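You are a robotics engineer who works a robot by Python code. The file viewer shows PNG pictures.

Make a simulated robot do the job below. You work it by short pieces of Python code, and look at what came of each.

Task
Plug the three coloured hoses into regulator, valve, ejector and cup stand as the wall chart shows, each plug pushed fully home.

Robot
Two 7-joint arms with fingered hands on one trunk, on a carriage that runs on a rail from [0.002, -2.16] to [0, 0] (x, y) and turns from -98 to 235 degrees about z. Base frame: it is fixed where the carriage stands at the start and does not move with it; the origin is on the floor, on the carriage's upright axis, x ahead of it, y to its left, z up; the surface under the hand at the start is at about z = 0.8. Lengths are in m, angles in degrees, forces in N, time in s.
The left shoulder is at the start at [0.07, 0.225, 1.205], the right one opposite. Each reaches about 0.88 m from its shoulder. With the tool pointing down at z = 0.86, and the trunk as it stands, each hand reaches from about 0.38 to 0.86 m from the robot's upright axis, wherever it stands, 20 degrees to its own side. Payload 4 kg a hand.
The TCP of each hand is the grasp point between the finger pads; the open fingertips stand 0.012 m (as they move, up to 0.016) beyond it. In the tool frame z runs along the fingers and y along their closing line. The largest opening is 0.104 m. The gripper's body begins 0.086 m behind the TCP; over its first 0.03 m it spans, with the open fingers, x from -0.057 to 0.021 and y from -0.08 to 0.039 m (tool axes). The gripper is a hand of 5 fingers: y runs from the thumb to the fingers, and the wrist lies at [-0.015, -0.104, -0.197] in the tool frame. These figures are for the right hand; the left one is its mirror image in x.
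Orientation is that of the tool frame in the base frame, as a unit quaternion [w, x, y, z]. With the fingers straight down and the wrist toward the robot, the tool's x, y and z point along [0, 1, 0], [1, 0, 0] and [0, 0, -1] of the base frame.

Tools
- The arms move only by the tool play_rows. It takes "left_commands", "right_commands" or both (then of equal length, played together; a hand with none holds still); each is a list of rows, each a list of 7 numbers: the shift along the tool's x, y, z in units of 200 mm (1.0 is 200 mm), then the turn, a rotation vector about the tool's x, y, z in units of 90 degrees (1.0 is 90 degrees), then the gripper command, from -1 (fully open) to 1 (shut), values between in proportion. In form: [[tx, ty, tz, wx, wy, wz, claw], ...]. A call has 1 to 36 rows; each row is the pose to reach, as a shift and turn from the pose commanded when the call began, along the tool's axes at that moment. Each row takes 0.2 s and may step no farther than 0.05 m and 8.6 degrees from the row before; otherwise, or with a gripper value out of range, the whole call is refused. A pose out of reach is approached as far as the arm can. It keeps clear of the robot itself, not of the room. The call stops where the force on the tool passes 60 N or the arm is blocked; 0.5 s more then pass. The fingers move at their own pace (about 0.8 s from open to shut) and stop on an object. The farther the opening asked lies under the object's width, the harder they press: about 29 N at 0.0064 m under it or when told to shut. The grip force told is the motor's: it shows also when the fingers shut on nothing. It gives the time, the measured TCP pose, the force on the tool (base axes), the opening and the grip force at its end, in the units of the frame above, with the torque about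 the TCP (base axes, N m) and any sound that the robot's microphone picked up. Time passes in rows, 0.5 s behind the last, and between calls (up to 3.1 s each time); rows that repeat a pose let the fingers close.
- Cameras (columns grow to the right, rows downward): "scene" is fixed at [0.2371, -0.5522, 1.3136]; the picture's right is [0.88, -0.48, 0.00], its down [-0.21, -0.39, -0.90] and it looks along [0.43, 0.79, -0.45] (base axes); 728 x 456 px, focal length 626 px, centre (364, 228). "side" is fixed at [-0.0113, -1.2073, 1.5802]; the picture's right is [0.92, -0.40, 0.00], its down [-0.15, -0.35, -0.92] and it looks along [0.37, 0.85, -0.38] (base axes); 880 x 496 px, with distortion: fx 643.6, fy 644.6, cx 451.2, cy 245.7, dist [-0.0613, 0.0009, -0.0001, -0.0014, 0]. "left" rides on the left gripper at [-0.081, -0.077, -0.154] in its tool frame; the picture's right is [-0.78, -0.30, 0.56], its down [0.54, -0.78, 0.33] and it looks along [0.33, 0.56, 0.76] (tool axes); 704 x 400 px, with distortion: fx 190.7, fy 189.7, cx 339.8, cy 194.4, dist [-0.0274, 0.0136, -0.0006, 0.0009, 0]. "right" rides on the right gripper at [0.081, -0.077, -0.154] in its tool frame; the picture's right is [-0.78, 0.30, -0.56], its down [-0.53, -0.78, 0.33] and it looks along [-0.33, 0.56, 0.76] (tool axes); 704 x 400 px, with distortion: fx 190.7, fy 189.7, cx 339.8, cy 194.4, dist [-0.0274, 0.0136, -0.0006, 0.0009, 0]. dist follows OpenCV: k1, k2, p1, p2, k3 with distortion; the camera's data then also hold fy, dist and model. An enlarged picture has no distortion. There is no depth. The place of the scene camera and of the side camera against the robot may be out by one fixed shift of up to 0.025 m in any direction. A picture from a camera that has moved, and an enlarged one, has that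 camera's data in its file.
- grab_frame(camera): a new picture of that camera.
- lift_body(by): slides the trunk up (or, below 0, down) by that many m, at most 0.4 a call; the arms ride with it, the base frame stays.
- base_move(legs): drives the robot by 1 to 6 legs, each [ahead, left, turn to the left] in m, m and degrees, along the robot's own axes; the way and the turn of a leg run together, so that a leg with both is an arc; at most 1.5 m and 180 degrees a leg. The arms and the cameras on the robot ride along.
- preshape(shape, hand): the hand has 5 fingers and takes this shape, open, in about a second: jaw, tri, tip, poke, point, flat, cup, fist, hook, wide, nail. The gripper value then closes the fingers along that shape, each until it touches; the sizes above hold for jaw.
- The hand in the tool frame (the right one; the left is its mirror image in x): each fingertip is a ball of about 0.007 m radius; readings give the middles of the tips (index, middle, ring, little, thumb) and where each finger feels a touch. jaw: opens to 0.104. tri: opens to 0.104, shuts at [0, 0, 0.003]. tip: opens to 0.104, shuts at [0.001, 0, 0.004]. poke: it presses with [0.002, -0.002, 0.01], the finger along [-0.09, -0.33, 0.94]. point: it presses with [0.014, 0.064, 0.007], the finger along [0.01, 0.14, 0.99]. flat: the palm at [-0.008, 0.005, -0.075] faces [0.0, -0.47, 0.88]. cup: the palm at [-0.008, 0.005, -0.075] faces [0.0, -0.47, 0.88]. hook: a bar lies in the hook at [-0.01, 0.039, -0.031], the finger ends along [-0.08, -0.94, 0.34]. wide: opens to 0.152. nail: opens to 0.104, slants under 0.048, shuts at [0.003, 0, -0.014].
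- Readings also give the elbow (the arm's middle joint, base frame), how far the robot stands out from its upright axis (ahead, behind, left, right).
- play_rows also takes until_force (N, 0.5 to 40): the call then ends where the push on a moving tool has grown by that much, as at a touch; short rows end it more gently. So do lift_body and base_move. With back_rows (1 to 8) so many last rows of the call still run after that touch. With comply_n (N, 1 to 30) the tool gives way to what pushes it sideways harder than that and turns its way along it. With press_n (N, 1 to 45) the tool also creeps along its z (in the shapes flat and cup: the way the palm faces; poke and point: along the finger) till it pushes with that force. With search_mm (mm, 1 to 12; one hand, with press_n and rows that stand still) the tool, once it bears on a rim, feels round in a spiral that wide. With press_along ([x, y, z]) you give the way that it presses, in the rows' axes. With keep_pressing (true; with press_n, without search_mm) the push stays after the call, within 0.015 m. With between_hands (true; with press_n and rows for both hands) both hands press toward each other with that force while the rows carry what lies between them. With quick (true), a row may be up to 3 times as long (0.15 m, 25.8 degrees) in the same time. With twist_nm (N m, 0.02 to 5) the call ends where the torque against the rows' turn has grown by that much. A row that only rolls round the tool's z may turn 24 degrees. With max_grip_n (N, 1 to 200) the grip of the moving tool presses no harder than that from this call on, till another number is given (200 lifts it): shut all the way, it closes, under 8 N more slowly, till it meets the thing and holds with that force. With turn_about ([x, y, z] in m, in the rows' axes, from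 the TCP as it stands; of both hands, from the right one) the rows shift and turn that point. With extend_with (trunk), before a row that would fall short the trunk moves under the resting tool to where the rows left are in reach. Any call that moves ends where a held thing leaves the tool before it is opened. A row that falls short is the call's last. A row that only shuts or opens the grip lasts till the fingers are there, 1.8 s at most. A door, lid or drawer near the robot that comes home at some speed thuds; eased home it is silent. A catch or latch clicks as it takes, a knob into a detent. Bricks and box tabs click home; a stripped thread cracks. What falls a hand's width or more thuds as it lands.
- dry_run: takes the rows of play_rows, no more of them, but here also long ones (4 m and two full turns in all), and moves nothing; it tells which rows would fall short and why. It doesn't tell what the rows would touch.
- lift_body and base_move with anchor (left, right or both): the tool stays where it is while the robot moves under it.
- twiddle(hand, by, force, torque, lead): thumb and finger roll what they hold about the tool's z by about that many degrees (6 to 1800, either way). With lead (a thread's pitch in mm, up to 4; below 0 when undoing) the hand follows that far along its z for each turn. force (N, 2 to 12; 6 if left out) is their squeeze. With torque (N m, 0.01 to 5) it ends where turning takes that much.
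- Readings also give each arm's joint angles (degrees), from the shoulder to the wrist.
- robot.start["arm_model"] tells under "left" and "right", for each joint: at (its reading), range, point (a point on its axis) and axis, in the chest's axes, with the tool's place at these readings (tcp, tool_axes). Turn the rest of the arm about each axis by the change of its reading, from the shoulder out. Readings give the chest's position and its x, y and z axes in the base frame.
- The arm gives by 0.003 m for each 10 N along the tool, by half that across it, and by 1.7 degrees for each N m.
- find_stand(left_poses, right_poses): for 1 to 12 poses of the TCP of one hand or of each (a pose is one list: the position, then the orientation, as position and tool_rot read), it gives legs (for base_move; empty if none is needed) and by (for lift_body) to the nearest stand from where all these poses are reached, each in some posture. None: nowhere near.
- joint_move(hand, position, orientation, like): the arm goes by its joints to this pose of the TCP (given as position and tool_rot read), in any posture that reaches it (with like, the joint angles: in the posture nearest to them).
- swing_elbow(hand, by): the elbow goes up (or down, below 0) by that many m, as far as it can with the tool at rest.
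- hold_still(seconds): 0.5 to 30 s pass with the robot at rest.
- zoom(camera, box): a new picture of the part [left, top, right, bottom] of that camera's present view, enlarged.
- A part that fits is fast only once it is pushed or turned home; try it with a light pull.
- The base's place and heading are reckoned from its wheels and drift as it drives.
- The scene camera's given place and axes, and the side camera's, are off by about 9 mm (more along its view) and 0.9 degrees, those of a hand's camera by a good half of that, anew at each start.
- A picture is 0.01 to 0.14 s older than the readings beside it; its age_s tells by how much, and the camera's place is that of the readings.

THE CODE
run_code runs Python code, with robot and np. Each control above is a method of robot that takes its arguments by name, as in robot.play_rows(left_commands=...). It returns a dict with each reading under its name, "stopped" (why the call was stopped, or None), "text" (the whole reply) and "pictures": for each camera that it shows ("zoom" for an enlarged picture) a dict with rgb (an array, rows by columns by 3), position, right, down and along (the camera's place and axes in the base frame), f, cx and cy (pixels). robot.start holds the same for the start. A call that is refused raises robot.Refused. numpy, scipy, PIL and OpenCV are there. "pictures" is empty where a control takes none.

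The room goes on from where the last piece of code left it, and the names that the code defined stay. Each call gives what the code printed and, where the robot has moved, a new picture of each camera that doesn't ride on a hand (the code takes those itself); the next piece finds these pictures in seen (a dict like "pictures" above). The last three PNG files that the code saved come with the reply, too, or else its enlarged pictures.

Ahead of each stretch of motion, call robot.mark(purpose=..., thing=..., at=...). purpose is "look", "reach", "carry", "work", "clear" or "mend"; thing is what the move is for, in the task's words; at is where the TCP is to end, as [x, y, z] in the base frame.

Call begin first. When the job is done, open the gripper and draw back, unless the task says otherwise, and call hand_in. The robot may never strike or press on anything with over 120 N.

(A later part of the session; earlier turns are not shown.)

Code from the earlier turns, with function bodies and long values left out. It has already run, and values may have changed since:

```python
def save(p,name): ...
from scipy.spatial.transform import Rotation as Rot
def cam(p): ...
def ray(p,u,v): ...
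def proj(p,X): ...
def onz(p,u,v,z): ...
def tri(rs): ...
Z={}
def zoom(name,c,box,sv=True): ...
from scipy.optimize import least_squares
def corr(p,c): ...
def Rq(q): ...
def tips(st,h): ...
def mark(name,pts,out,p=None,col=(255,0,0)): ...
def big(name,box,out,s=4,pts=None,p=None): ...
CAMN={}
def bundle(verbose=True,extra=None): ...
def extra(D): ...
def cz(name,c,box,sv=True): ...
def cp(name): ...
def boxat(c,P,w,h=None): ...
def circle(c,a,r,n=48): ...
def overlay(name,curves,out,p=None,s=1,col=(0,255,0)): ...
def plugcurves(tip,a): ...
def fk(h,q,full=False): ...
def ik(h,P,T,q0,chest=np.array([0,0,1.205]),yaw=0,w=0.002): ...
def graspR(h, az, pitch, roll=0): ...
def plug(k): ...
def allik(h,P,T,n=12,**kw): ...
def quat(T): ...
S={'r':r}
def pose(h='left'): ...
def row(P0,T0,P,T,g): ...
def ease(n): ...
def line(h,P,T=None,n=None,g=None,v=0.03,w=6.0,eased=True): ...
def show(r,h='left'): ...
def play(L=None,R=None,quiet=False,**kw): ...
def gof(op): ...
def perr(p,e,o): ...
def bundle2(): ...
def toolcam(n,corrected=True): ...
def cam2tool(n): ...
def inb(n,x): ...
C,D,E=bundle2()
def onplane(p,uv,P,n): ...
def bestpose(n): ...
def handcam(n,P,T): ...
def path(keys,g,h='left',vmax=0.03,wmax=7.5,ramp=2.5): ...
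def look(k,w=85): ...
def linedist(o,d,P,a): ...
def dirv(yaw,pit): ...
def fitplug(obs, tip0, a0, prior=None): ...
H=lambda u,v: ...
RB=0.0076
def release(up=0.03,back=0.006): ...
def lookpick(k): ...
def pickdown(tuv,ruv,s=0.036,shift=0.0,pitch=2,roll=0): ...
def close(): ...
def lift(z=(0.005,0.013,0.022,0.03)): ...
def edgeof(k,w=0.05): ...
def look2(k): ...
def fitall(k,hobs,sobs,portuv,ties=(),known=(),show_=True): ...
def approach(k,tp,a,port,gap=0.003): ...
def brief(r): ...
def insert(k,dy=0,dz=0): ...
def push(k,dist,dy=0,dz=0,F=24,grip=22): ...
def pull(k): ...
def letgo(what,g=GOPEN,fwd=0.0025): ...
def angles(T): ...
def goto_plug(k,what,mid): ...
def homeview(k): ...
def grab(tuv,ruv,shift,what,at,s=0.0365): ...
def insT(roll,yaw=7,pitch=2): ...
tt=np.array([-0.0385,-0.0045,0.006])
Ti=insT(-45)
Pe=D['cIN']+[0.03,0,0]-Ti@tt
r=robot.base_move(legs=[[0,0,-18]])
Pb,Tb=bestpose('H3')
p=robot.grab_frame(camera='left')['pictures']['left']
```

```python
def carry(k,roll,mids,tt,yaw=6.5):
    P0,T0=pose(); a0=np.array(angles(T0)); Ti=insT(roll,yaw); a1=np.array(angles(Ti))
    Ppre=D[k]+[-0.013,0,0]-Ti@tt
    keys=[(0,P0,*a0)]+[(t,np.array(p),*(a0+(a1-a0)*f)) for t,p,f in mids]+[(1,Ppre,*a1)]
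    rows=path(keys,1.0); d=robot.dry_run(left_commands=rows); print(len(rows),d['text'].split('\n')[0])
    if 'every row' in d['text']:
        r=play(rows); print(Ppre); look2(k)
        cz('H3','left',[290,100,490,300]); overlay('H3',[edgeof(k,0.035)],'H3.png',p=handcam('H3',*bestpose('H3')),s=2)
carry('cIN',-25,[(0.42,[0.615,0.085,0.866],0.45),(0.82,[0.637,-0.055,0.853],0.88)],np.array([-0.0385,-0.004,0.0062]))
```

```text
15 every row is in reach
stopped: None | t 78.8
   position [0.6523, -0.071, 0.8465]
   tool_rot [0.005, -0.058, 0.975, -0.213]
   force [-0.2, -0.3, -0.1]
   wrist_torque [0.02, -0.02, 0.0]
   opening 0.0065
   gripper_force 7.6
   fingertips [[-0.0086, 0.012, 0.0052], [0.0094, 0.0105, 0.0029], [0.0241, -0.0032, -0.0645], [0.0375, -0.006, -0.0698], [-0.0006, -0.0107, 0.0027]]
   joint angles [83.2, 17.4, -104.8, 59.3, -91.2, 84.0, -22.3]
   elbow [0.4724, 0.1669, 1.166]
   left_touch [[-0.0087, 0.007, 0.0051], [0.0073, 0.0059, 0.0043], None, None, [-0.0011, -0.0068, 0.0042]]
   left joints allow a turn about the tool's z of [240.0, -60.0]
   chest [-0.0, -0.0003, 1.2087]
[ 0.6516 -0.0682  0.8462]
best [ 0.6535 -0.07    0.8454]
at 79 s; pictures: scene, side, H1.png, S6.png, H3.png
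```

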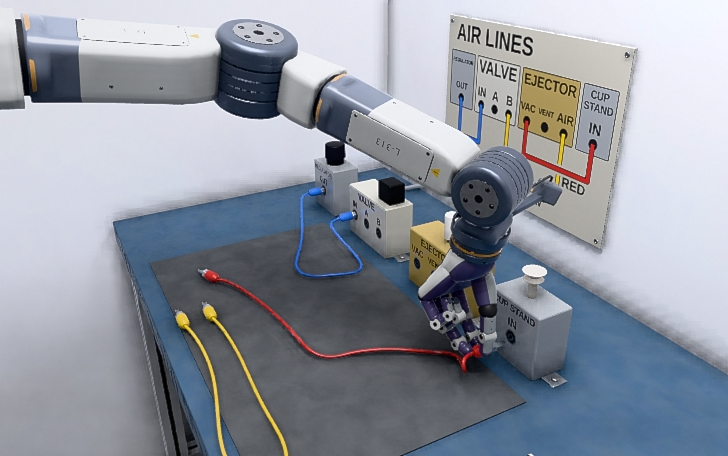

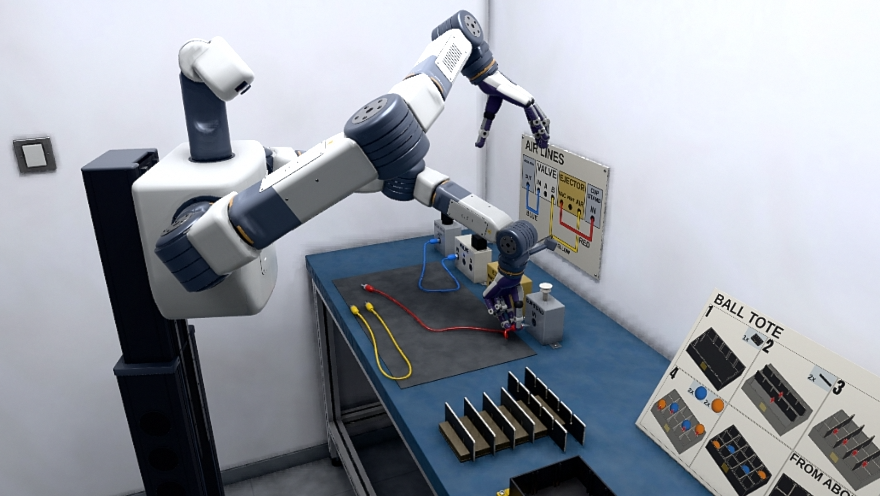

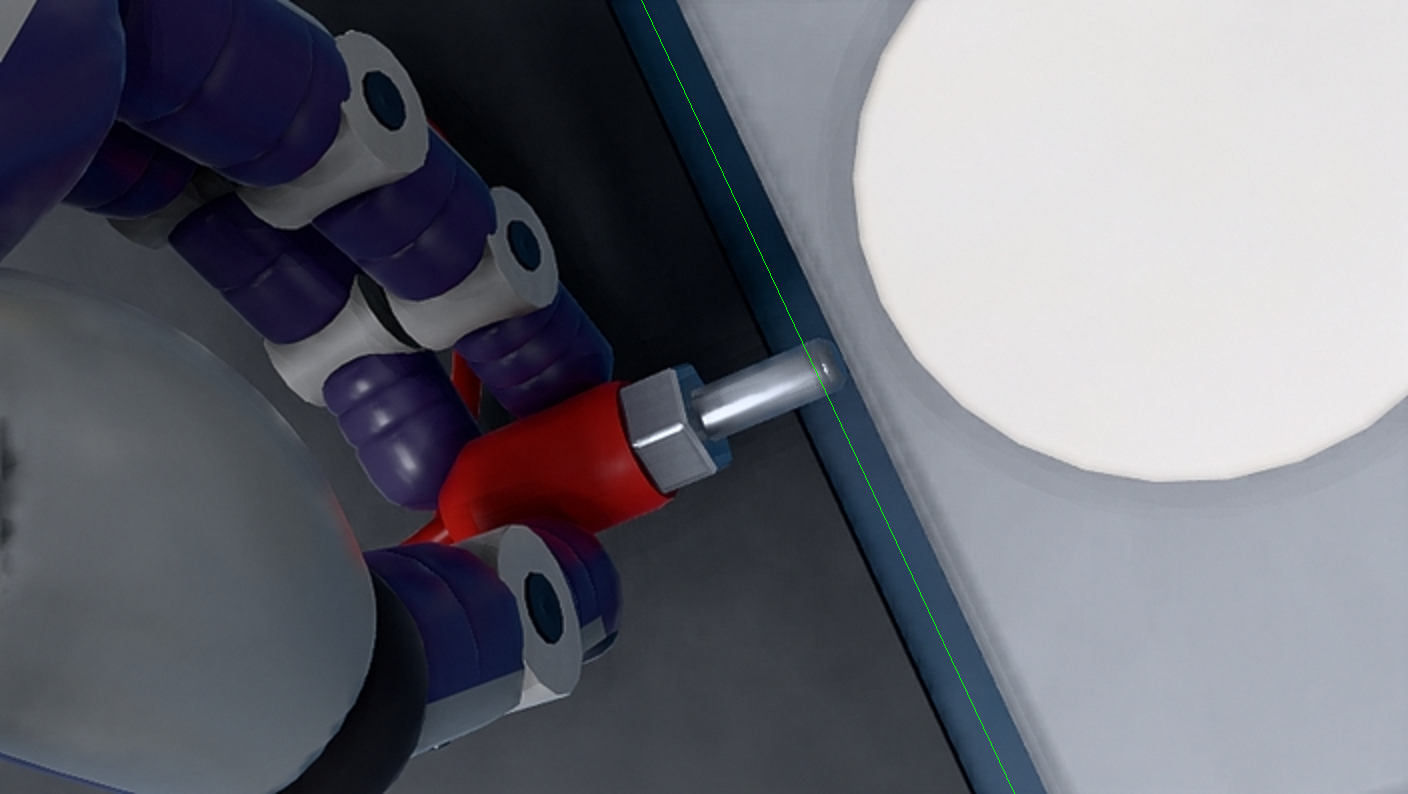

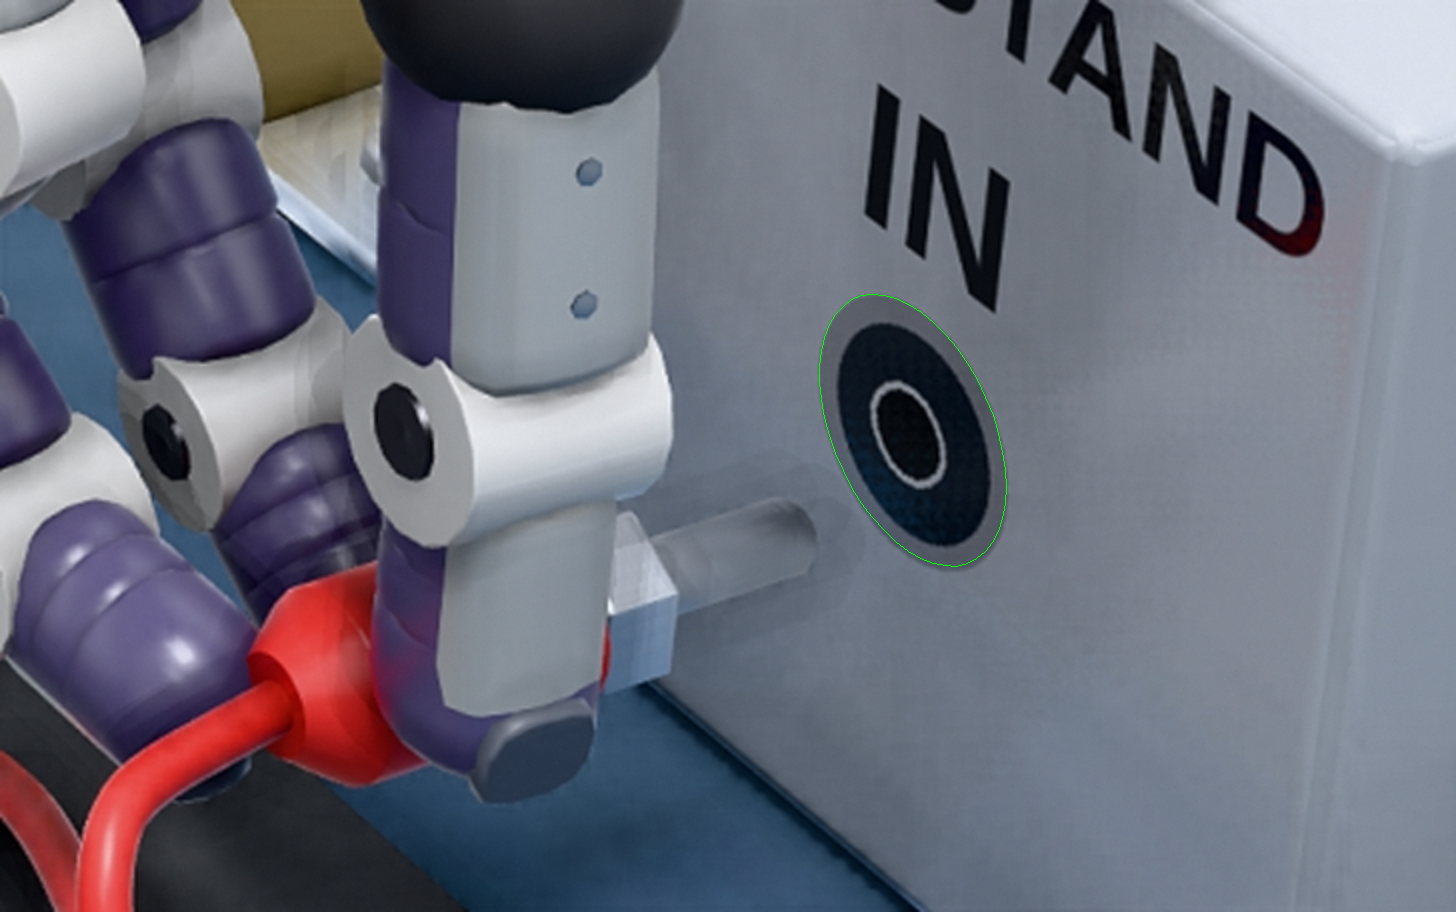

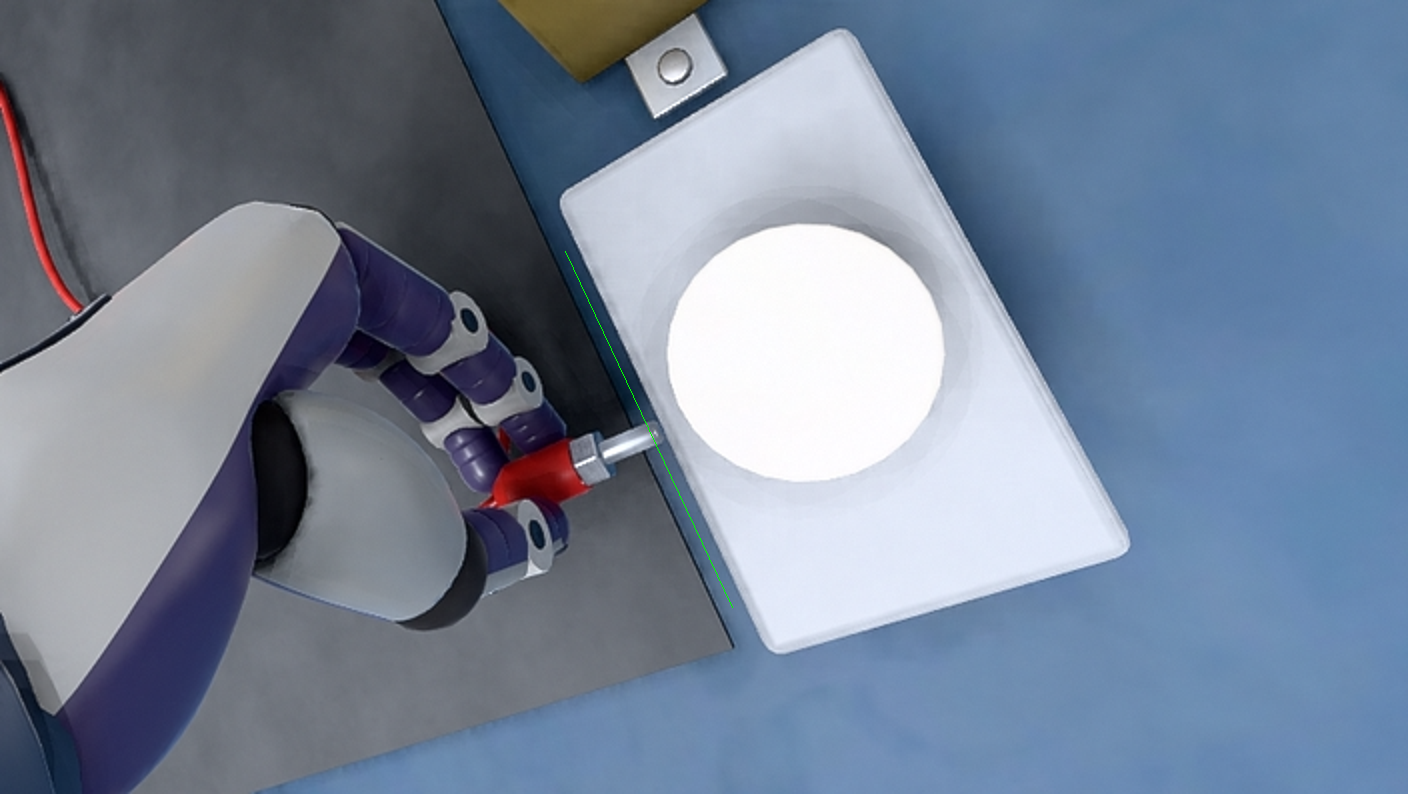

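```python
import inspect
cz('S9','scene',[470,265,600,420]); overlay('S9',[],'S9.png',s=2)
def fitall(k,hobs,sobs,portuv,ties=(),known=(),show_=True,sig=0.0022):
    Pb,Tb=bestpose('H1'); sc=cp('S6')
    port=onplane(sc,H(*portuv),D[k],np.array([1.,0,0]))
    tie=[(n,huv,onplane(cp(sn),H(*suv),D[k]+[dx,0,0],np.array([1.,0,0]))) for n,huv,sn,suv,dx in ties]
    def res(x):
        t=x[:3]; a=dirv(x[3],x[4]); off=x[5:8]; r=list(off/np.array([sig,sig,0.0012]))
        hc=lambda n:handcam(n,Pb+off,Tb)
        h1=hc('H1')
        for c,ob in ((h1,hobs),(sc,sobs)):
            for uv,kd,val in ob:
                o,d=ray(c,*H(*uv))
                if kd=='e': r.append((abs(linedist(o,d,t,a))-val)/0.00025)
                else: r+=list(np.cross(t-a*val-o,d)/0.0004)
        for n,huv,X in tie:
            o,d=ray(hc(n),*H(*huv)); r+=list(np.cross(X-o,d)/0.0005)
        for n,huv,X in known:
            o,d=ray(hc(n),*H(*huv)); r+=list(np.cross(X-o,d)/0.001)
        r.append((Tb.T@(t-a*0.036-Pb-off))[2]/0.001-0.0052/0.001)
        return r
    s=least_squares(res,np.r_[Pb+Tb@[-0.037,-0.005,0.006],0,0,0,0,0],x_scale=0.01); x=s.x
    t=x[:3]; a=dirv(x[3],x[4]); print('resid',np.round(s.fun,1)); print('ties',[X for _,_,X in tie])
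    print('tip',t,'yaw',np.degrees(x[3]),'pitch',np.degrees(x[4]),'off',x[5:8],'port',port,'need',port-t,'tool',Tb.T@(t-Pb-x[5:8]))
    if show_:
        overlay('H1',plugcurves(t,a)+[edgeof(k)],'H1.png',p=handcam('H1',Pb+x[5:8],Tb),s=2); overlay('S6',plugcurves(t,a),'S6.png',s=2)
    return t,a,port
hobs=[((835,363),'c',0),((712,414),'c',0.016),((800,345),'e',.003),((820,399),'e',.003),((705,386),'e',.003),((730,436),'e',.003),((610,384),'e',RB),((480,436),'e',RB),((655,511),'e',RB)]
sobs=[((797,533),'c',0),((670,530),'e',.003),((690,607),'e',.003),((760,501),'e',.003),((790,577),'e',.003),((273,704),'c',0.048),((345,573),'e',RB),((400,775),'e',RB)]
tp,a,port=fitall('cIN',hobs,sobs,(908,434),ties=[('H3',(773,653),'S6',(1402,150),0.0007)])
```

```text
resid [-1.   0.  -0.2 -0.2  1.6  0.  -0.2 -1.7  0.1  0.3 -0.1 -0.  -0.  -1.3  0.5 -0.6 -0.3  0.4  0.1 -0.1 -1.  -0.3 -0.1  0.2 -0.3 -0.1 -1.1 -0.5  0.1 -0.1  0.
  0.9]
ties [array([ 0.7042, -0.1138,  0.8928])]
tip [ 0.6906 -0.0726  0.8388] yaw -1.1287739506631356 pitch -1.3295915710404675 off [-0.0023  0.0001 -0.0002] port [ 0.7035 -0.0695  0.8411] need [0.0128 0.0031 0.0023] tool [-0.0389 -0.0042  0.0084]
at 79 s; pictures: S9.png, H1.png, S6.png
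```

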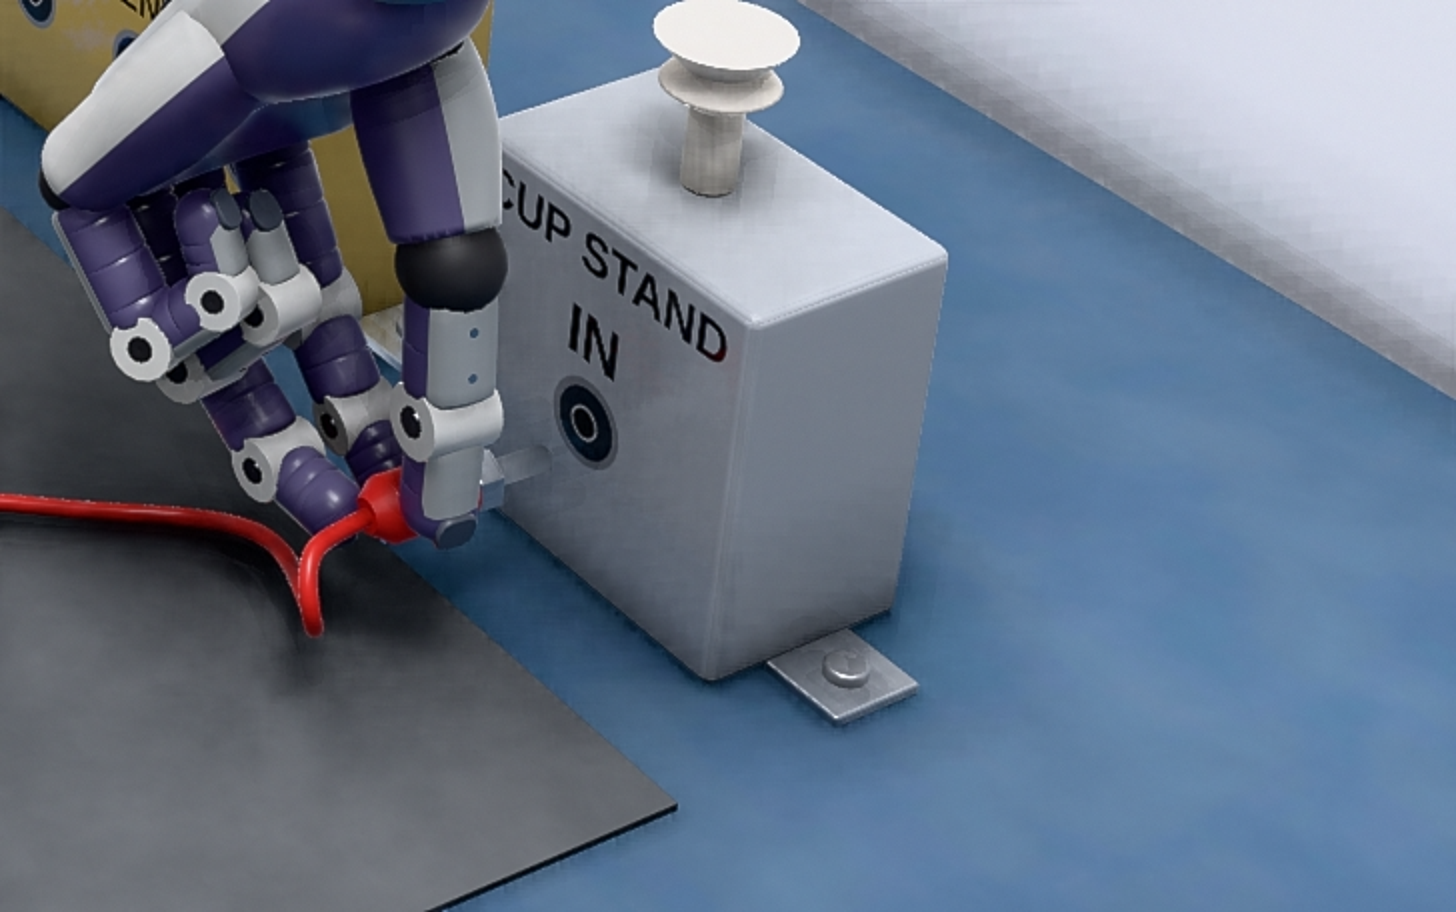

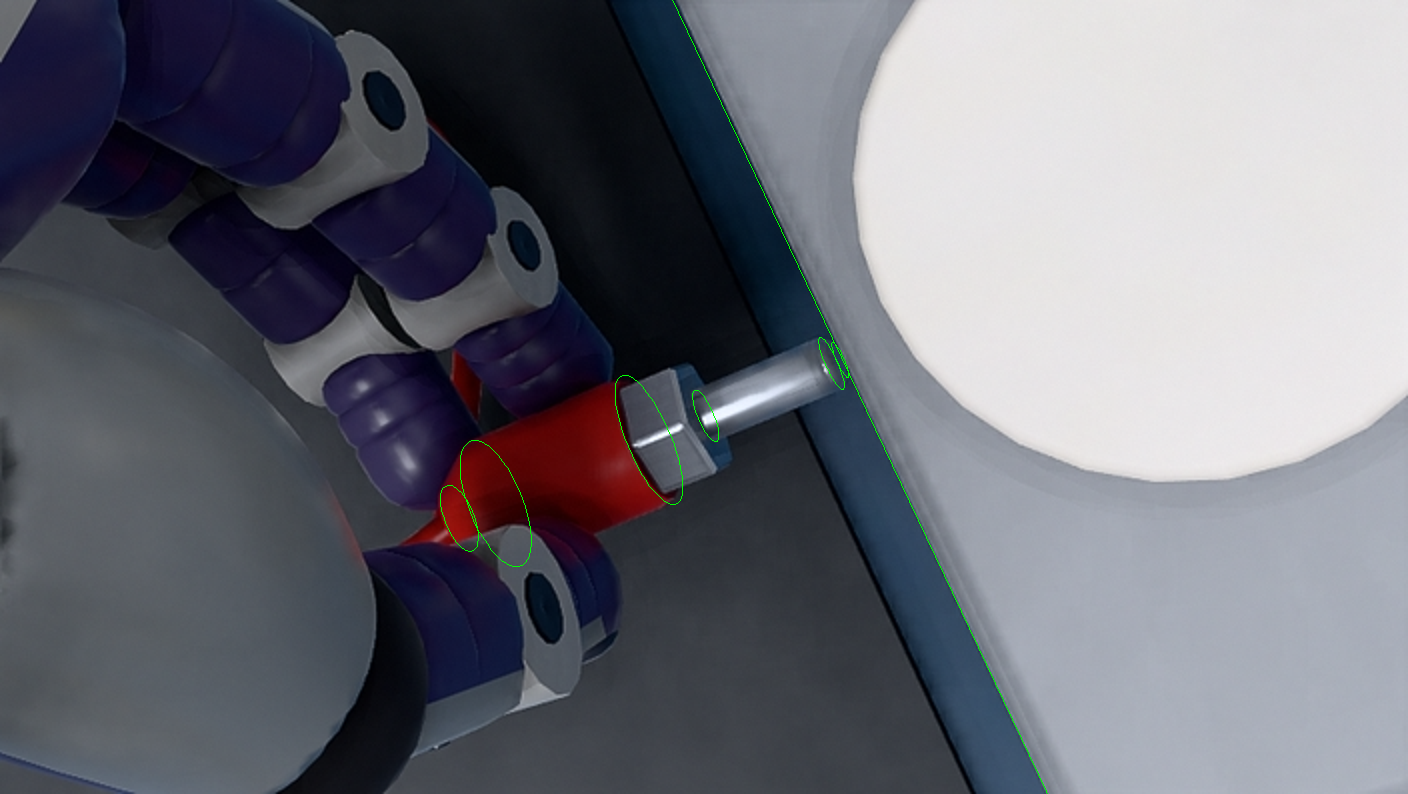

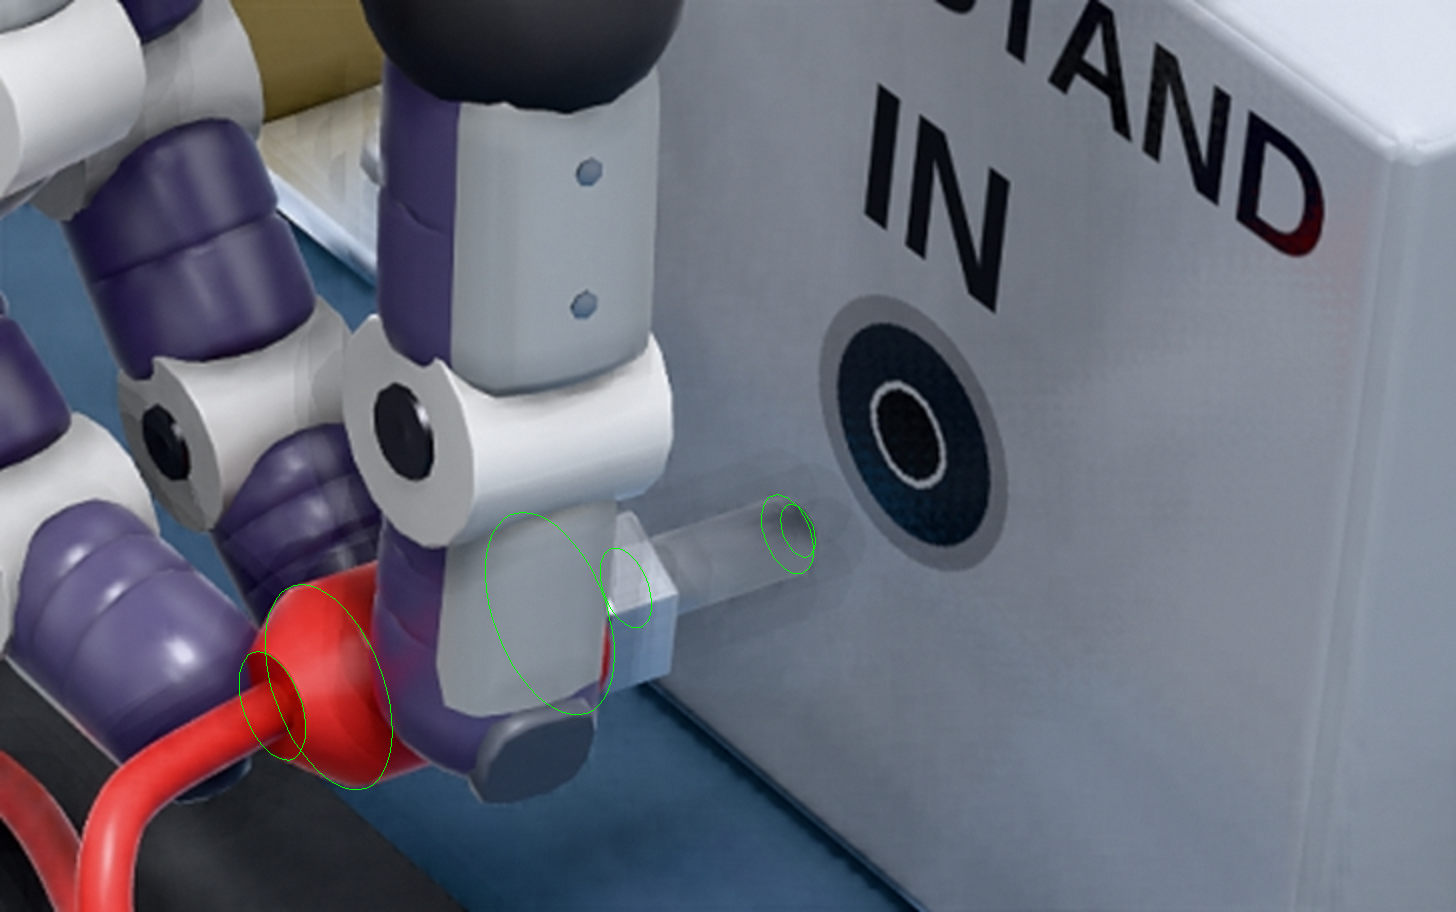

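```python
Pb,Tb=bestpose('H1'); hc=handcam('H3',Pb+[-0.0023,0.0001,-0.0002],Tb)
c1=onz(hc,*H(773,653),0.8928); c2=onz(hc,*H(561,198),0.8928); print(c1,c2,(c1+c2)/2)
print('mat corner',onz(hc,*H(733,648),0.801),onz(cp('S9'),*H(677,803),0.801))
robot.mark(purpose='work',thing='red hose plug into cup stand IN',at=[0.682,-0.069,0.847])
if abs((c1+c2)[1]/2-port[1])<0.001: approach('cIN',tp,a,port)
```

```text
[ 0.7042 -0.1138  0.8928] [ 0.7048 -0.0256  0.8928] [ 0.7045 -0.0697  0.8928]
mat corner [ 0.6731 -0.1393  0.801 ] [ 0.6734 -0.1394  0.801 ]
stopped: None | t 79.9
   position [0.662, -0.0677, 0.8453]
   tool_rot [0.018, -0.065, 0.975, -0.214]
   force [-0.4, 0.2, 0.1]
   wrist_torque [0.01, -0.02, 0.02]
   opening 0.006
   gripper_force 7.1
   fingertips [[-0.0084, 0.0114, 0.0056], [0.0092, 0.0109, 0.0041], [0.0241, -0.0032, -0.0645], [0.0375, -0.006, -0.0698], [0.0005, -0.0134, 0.0031]]
   joint angles [83.3, 17.2, -104.8, 57.9, -91.7, 83.4, -22.1]
   elbow [0.4728, 0.1682, 1.1641]
   left_touch [[-0.0089, 0.0066, 0.0055], [0.0061, 0.0059, 0.0038], None, None, [-0.0012, -0.0069, 0.0047]]
   left joints allow a turn about the tool's z of [240.0, -50.0]
   chest [-0.0, -0.0002, 1.2087]
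campose [ 0.6638 -0.0673  0.8465]
expected tip px [[876.7741 445.629 ]] px per mm x,y,z [array([10.4196, -3.8804]), array([-8.7689, -6.9057]), array([  1.1881, -10.9713])]
at 80 s; pictures: scene, side, S6.png, H1.png
```

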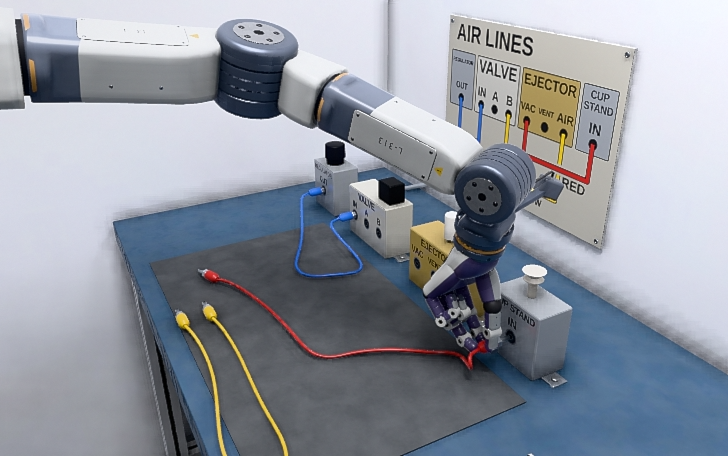

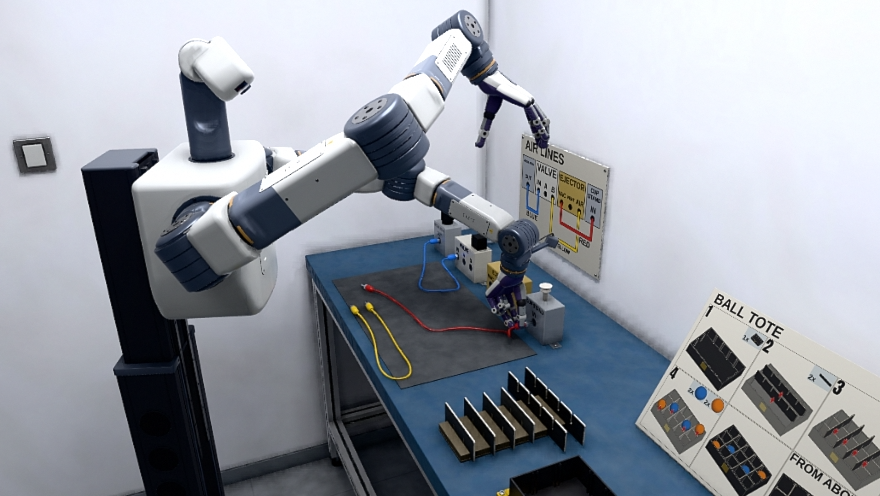

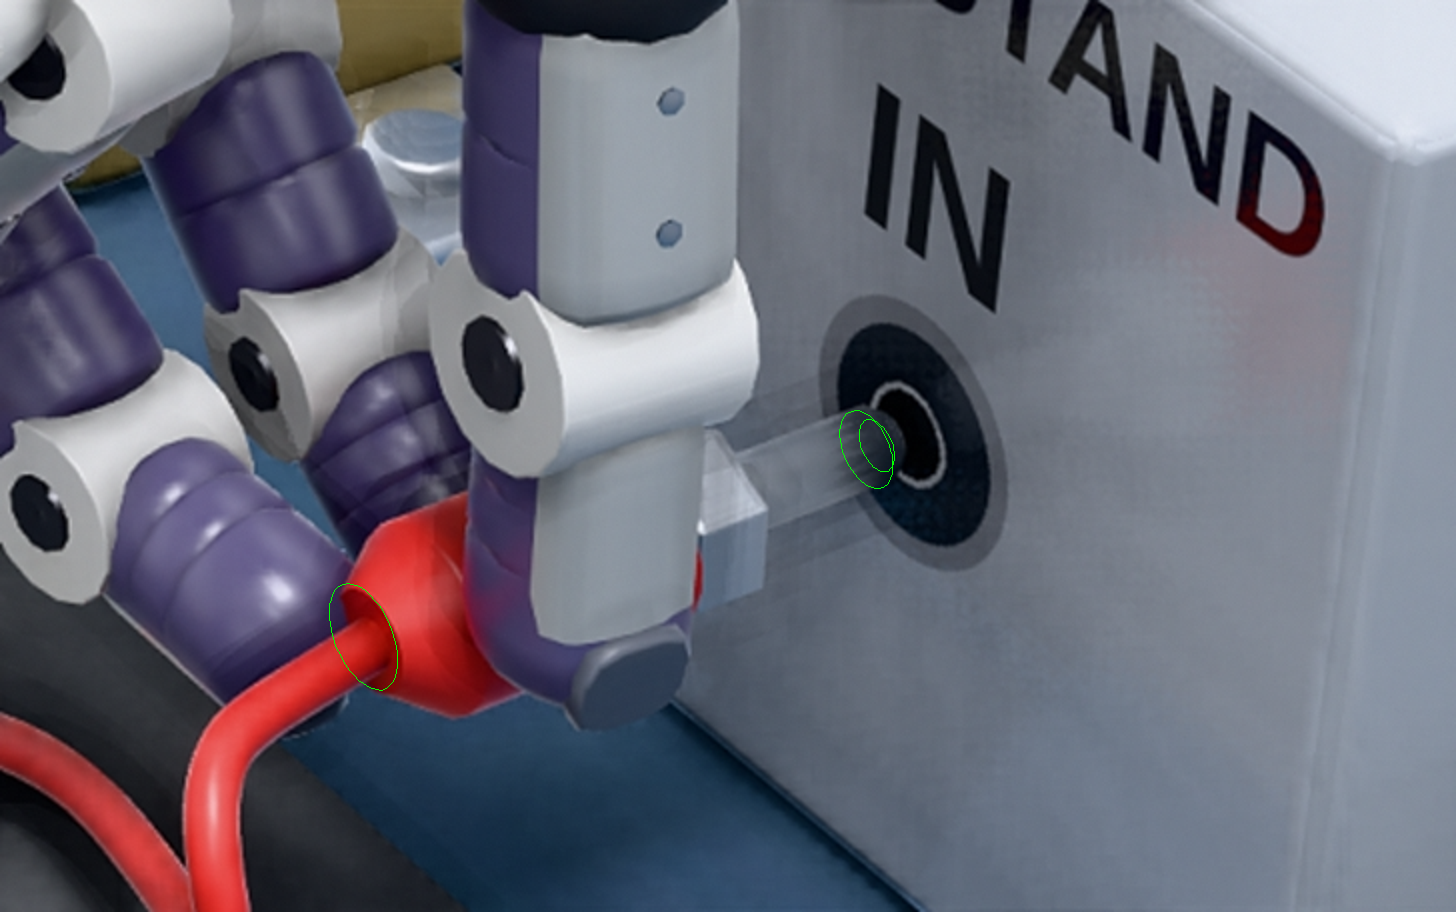

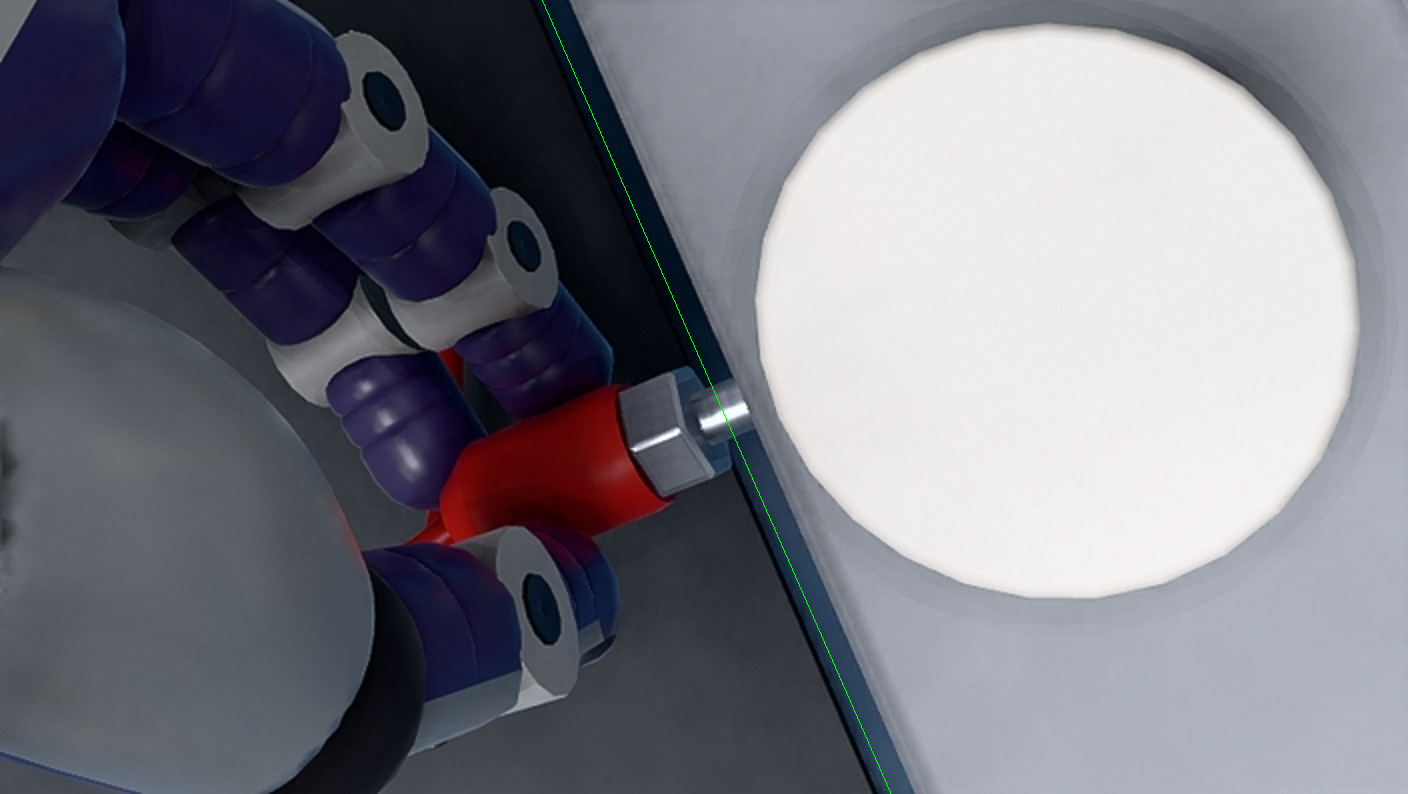

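```python
def insert(k,dy=0,dz=0):
    P0,T0=pose(); Ps=P0.copy()
    r=play([row(P0,T0,P0+[x,dy,dz],T0,1.0) for x in np.arange(0.0005,0.0115,0.0015)],until_force=3.0,quiet=True); brief(r)
    went=r['left_position'][0]-Ps[0]; print('went',went)
    if went<0.0052: look(k); overlay('S6',[],'S6.png',s=2); return False
    P0,T0=pose(); dn=T0[:,2]*0.0008
    r=play([row(P0,T0,P0+[x,0,0]+dn*min(1,x/0.006),T0,1.0) for x in np.arange(0.002,0.0281,0.0026)],until_force=24.0,max_grip_n=29,quiet=True); brief(r); print(r['left_fingertips'])
    ok='snap' in str(r.get('heard'))
    cz('S8','scene',boxat('scene',D[k]+[-0.018,0,0.004],85)); overlay('S8',plugcurves(D[k]+[0.016,0,0],np.array([1.,0,0]))[-1:],'S8.png',s=2)
    if ok: pull(k)
    return ok
insert('cIN')
```

```text
stopped: stopped in row 8 (left hand): the force on the tool changed by as much as was asked; the commanded pose now lies on the row's line, as far along as the tool got | pos [0.6705, -0.0671, 0.8482] F [0.2, 0.2, -0.7] grip 9.9 heard None touch [[-0.0076, 0.0066, 0.005], [0.0067, 0.0061, 0.0038], None, None, [-0.001, -0.0072, 0.0042]]
went 0.008499999999999952
stopped: stopped in row 8 (left hand): the force on the tool changed by as much as was asked; the commanded pose now lies on the row's line, as far along as the tool got | pos [0.6727, -0.066, 0.846] F [-4.8, 0.5, -0.2] grip 28.8 heard None touch [[-0.0131, 0.0069, 0.0056], [0.005, 0.0058, 0.0048], None, None, [-0.002, -0.0063, 0.0041]]
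[[-0.0139, 0.0095, 0.0054], [0.0091, 0.0073, 0.0034], [0.0241, -0.0032, -0.0645], [0.0375, -0.006, -0.0698], [-0.002, -0.0099, 0.0023]]
at 84 s; pictures: scene, side, S8.png
```

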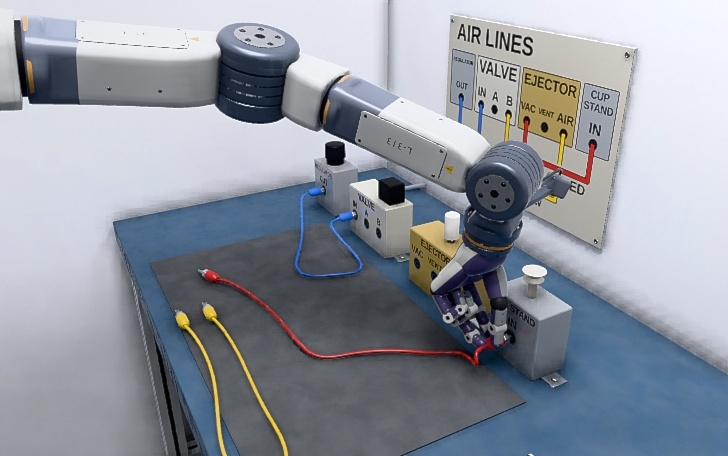

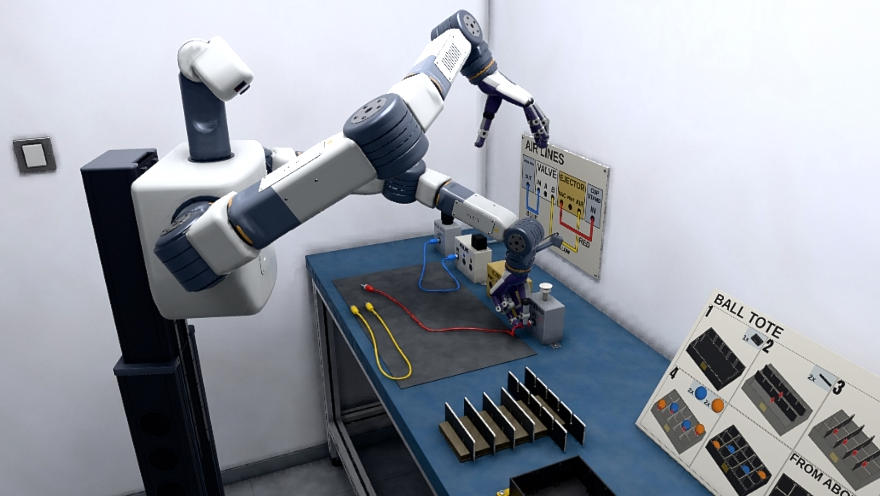

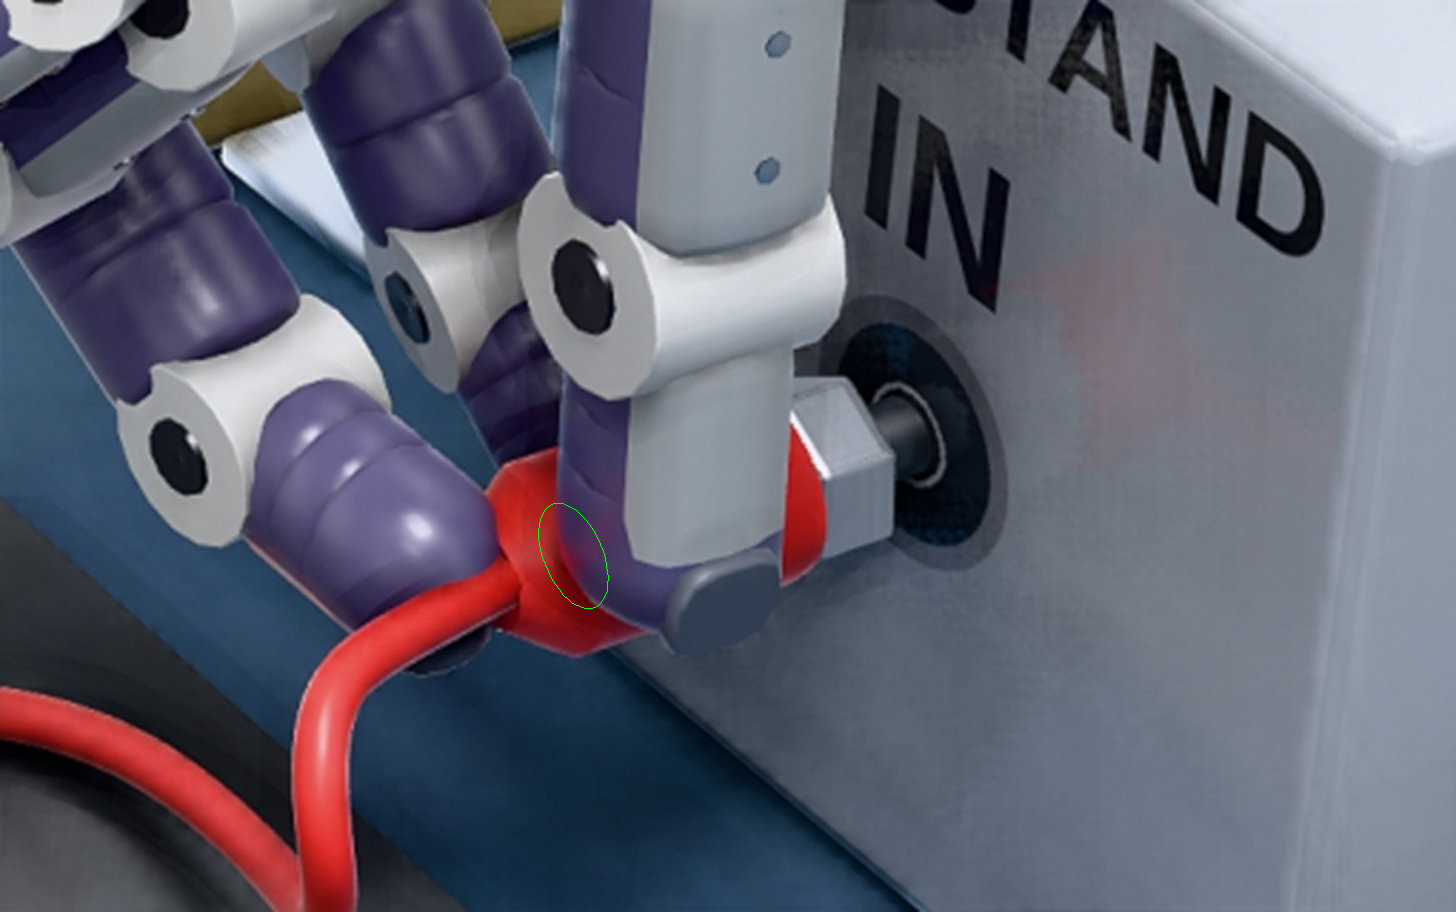

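```python
r=S['r']; print(r['left_wrist_torque'],r['left_force'],r['left_opening'],angles(pose()[1]))
cz('H1','left',[325,170,405,255]); Pb,Tb=bestpose('H1')
overlay('H1',plugcurves(port+[0.0095,0,0],np.array([1.,0,0]))[-3:]+[edgeof('cIN')],'H1.png',p=handcam('H1',Pb+[-0.0015,0,0],Tb),s=2)
cz('R6','right',boxat('right',D['cIN']+[-0.018,0,0.004],70))
cz('D6','side',boxat('side',D['cIN']+[-0.018,0,0.014],100))
```

```text
[-0.02, 0.05, 0.19] [-4.8, 0.5, -0.2] 0.0012 (np.float64(8.34210706146196), np.float64(-0.5476603152340163), np.float64(-24.85938848483283))
at 84 s; pictures: H1.png, R6.png, D6.png
```

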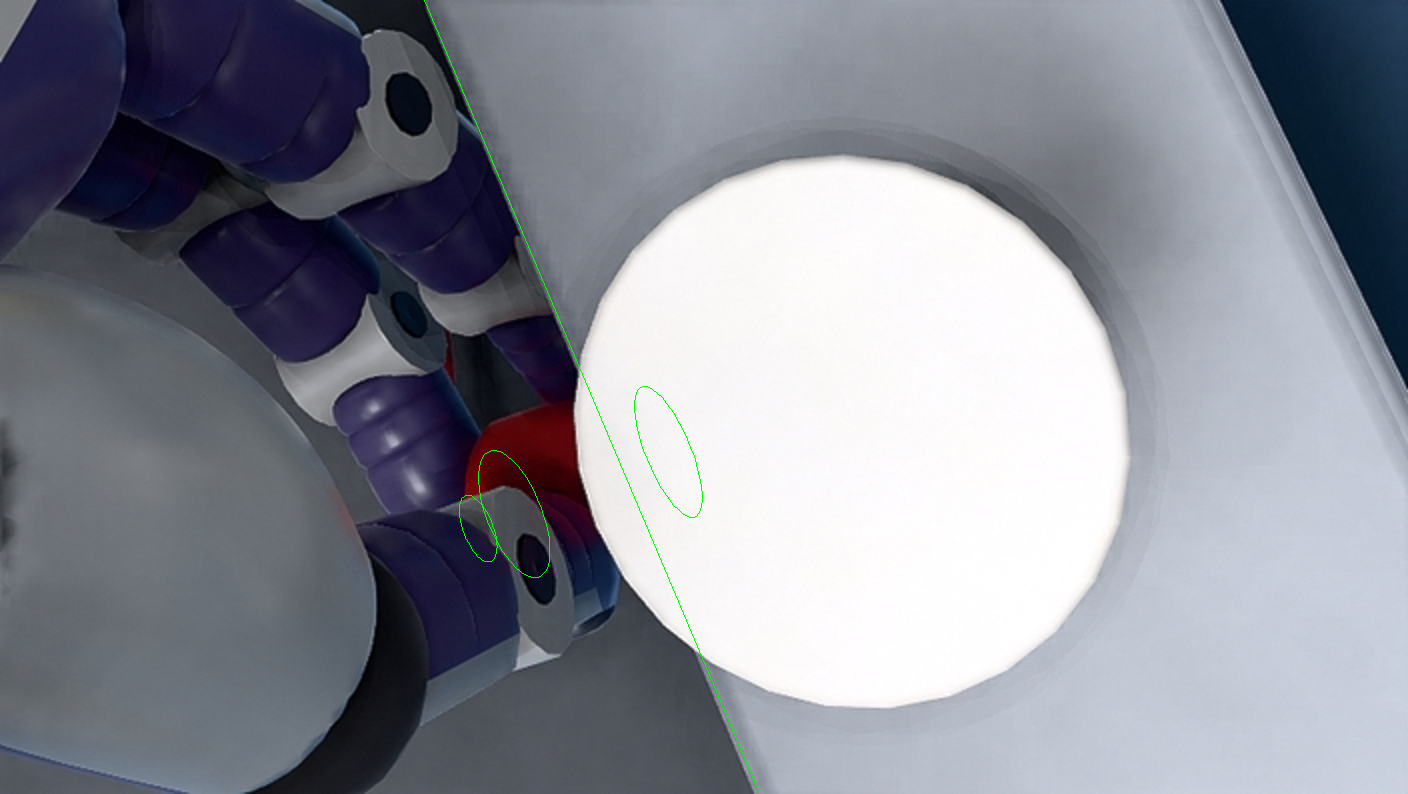

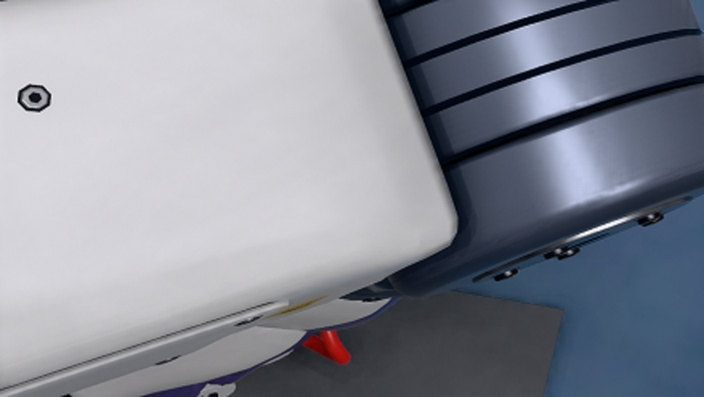

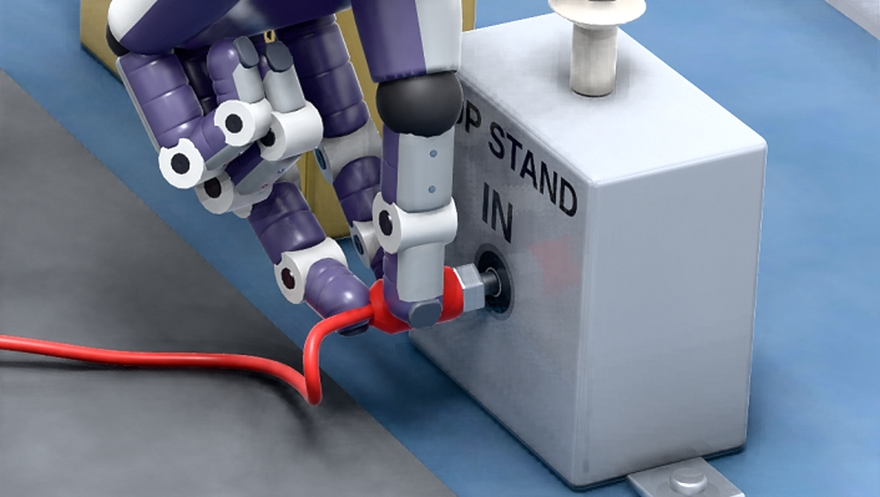

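```python
P0,T0=pose()
r=play([row(P0,T0,P0+[0,-0.0015,0.0003],T0,1.0)]+[row(P0,T0,P0+[0.0005,-0.003,0.0006],T0,1.0)]*2,max_grip_n=16)
def socketmoment(k):
    r=S['r']; F=np.array(r.get('left_mean force',r['left_force'])); M=np.array(r['left_wrist_torque'])
    return M-np.cross(pose()[1]@[-0.034,-0.003,0.005],F)
print(socketmoment('cIN'))
cz('H1','left',[325,170,405,255]); Pb,Tb=bestpose('H1')
overlay('H1',plugcurves(port+[0.0095,0,0],np.array([1.,0,0]))[-3:]+[edgeof('cIN')],'H1.png',p=handcam('H1',Pb+[-0.0015,0,0],Tb),s=2)
cz('S8','scene',boxat('scene',D['cIN']+[-0.018,0,0.004],85)); overlay('S8',plugcurves(port+[0.0095,0,0],np.array([1.,0,0]))[-3:],'S8.png',s=2)
```

```text
stopped: None | t 85.4
   position [0.6731, -0.0689, 0.8487]
   tool_rot [0.016, -0.067, 0.975, -0.213]
   force [-7.2, 3.2, 0.7]
   wrist_torque [0.0, 0.05, 0.07]
   opening 0.0
   gripper_force 16.8
   fingertips [[-0.0102, 0.0126, 0.0048], [0.0071, 0.0075, 0.0042], [0.0241, -0.0032, -0.0645], [0.0375, -0.006, -0.0698], [-0.0017, -0.0099, 0.0026]]
   joint angles [82.9, 15.4, -104.4, 53.0, -91.2, 84.0, -25.1]
   elbow [0.4718, 0.1575, 1.1615]
   left_touch [[-0.0092, 0.0088, 0.0063], [0.0043, 0.0053, 0.0045], None, None, [-0.0029, -0.0055, 0.0051]]
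   left joints allow a turn about the tool's z of [230.0, -40.0]
   chest [-0.0012, 0.0005, 1.2095]
[-0.0102  0.051  -0.0392]
at 85 s; pictures: scene, side, H1.png, S8.png
```

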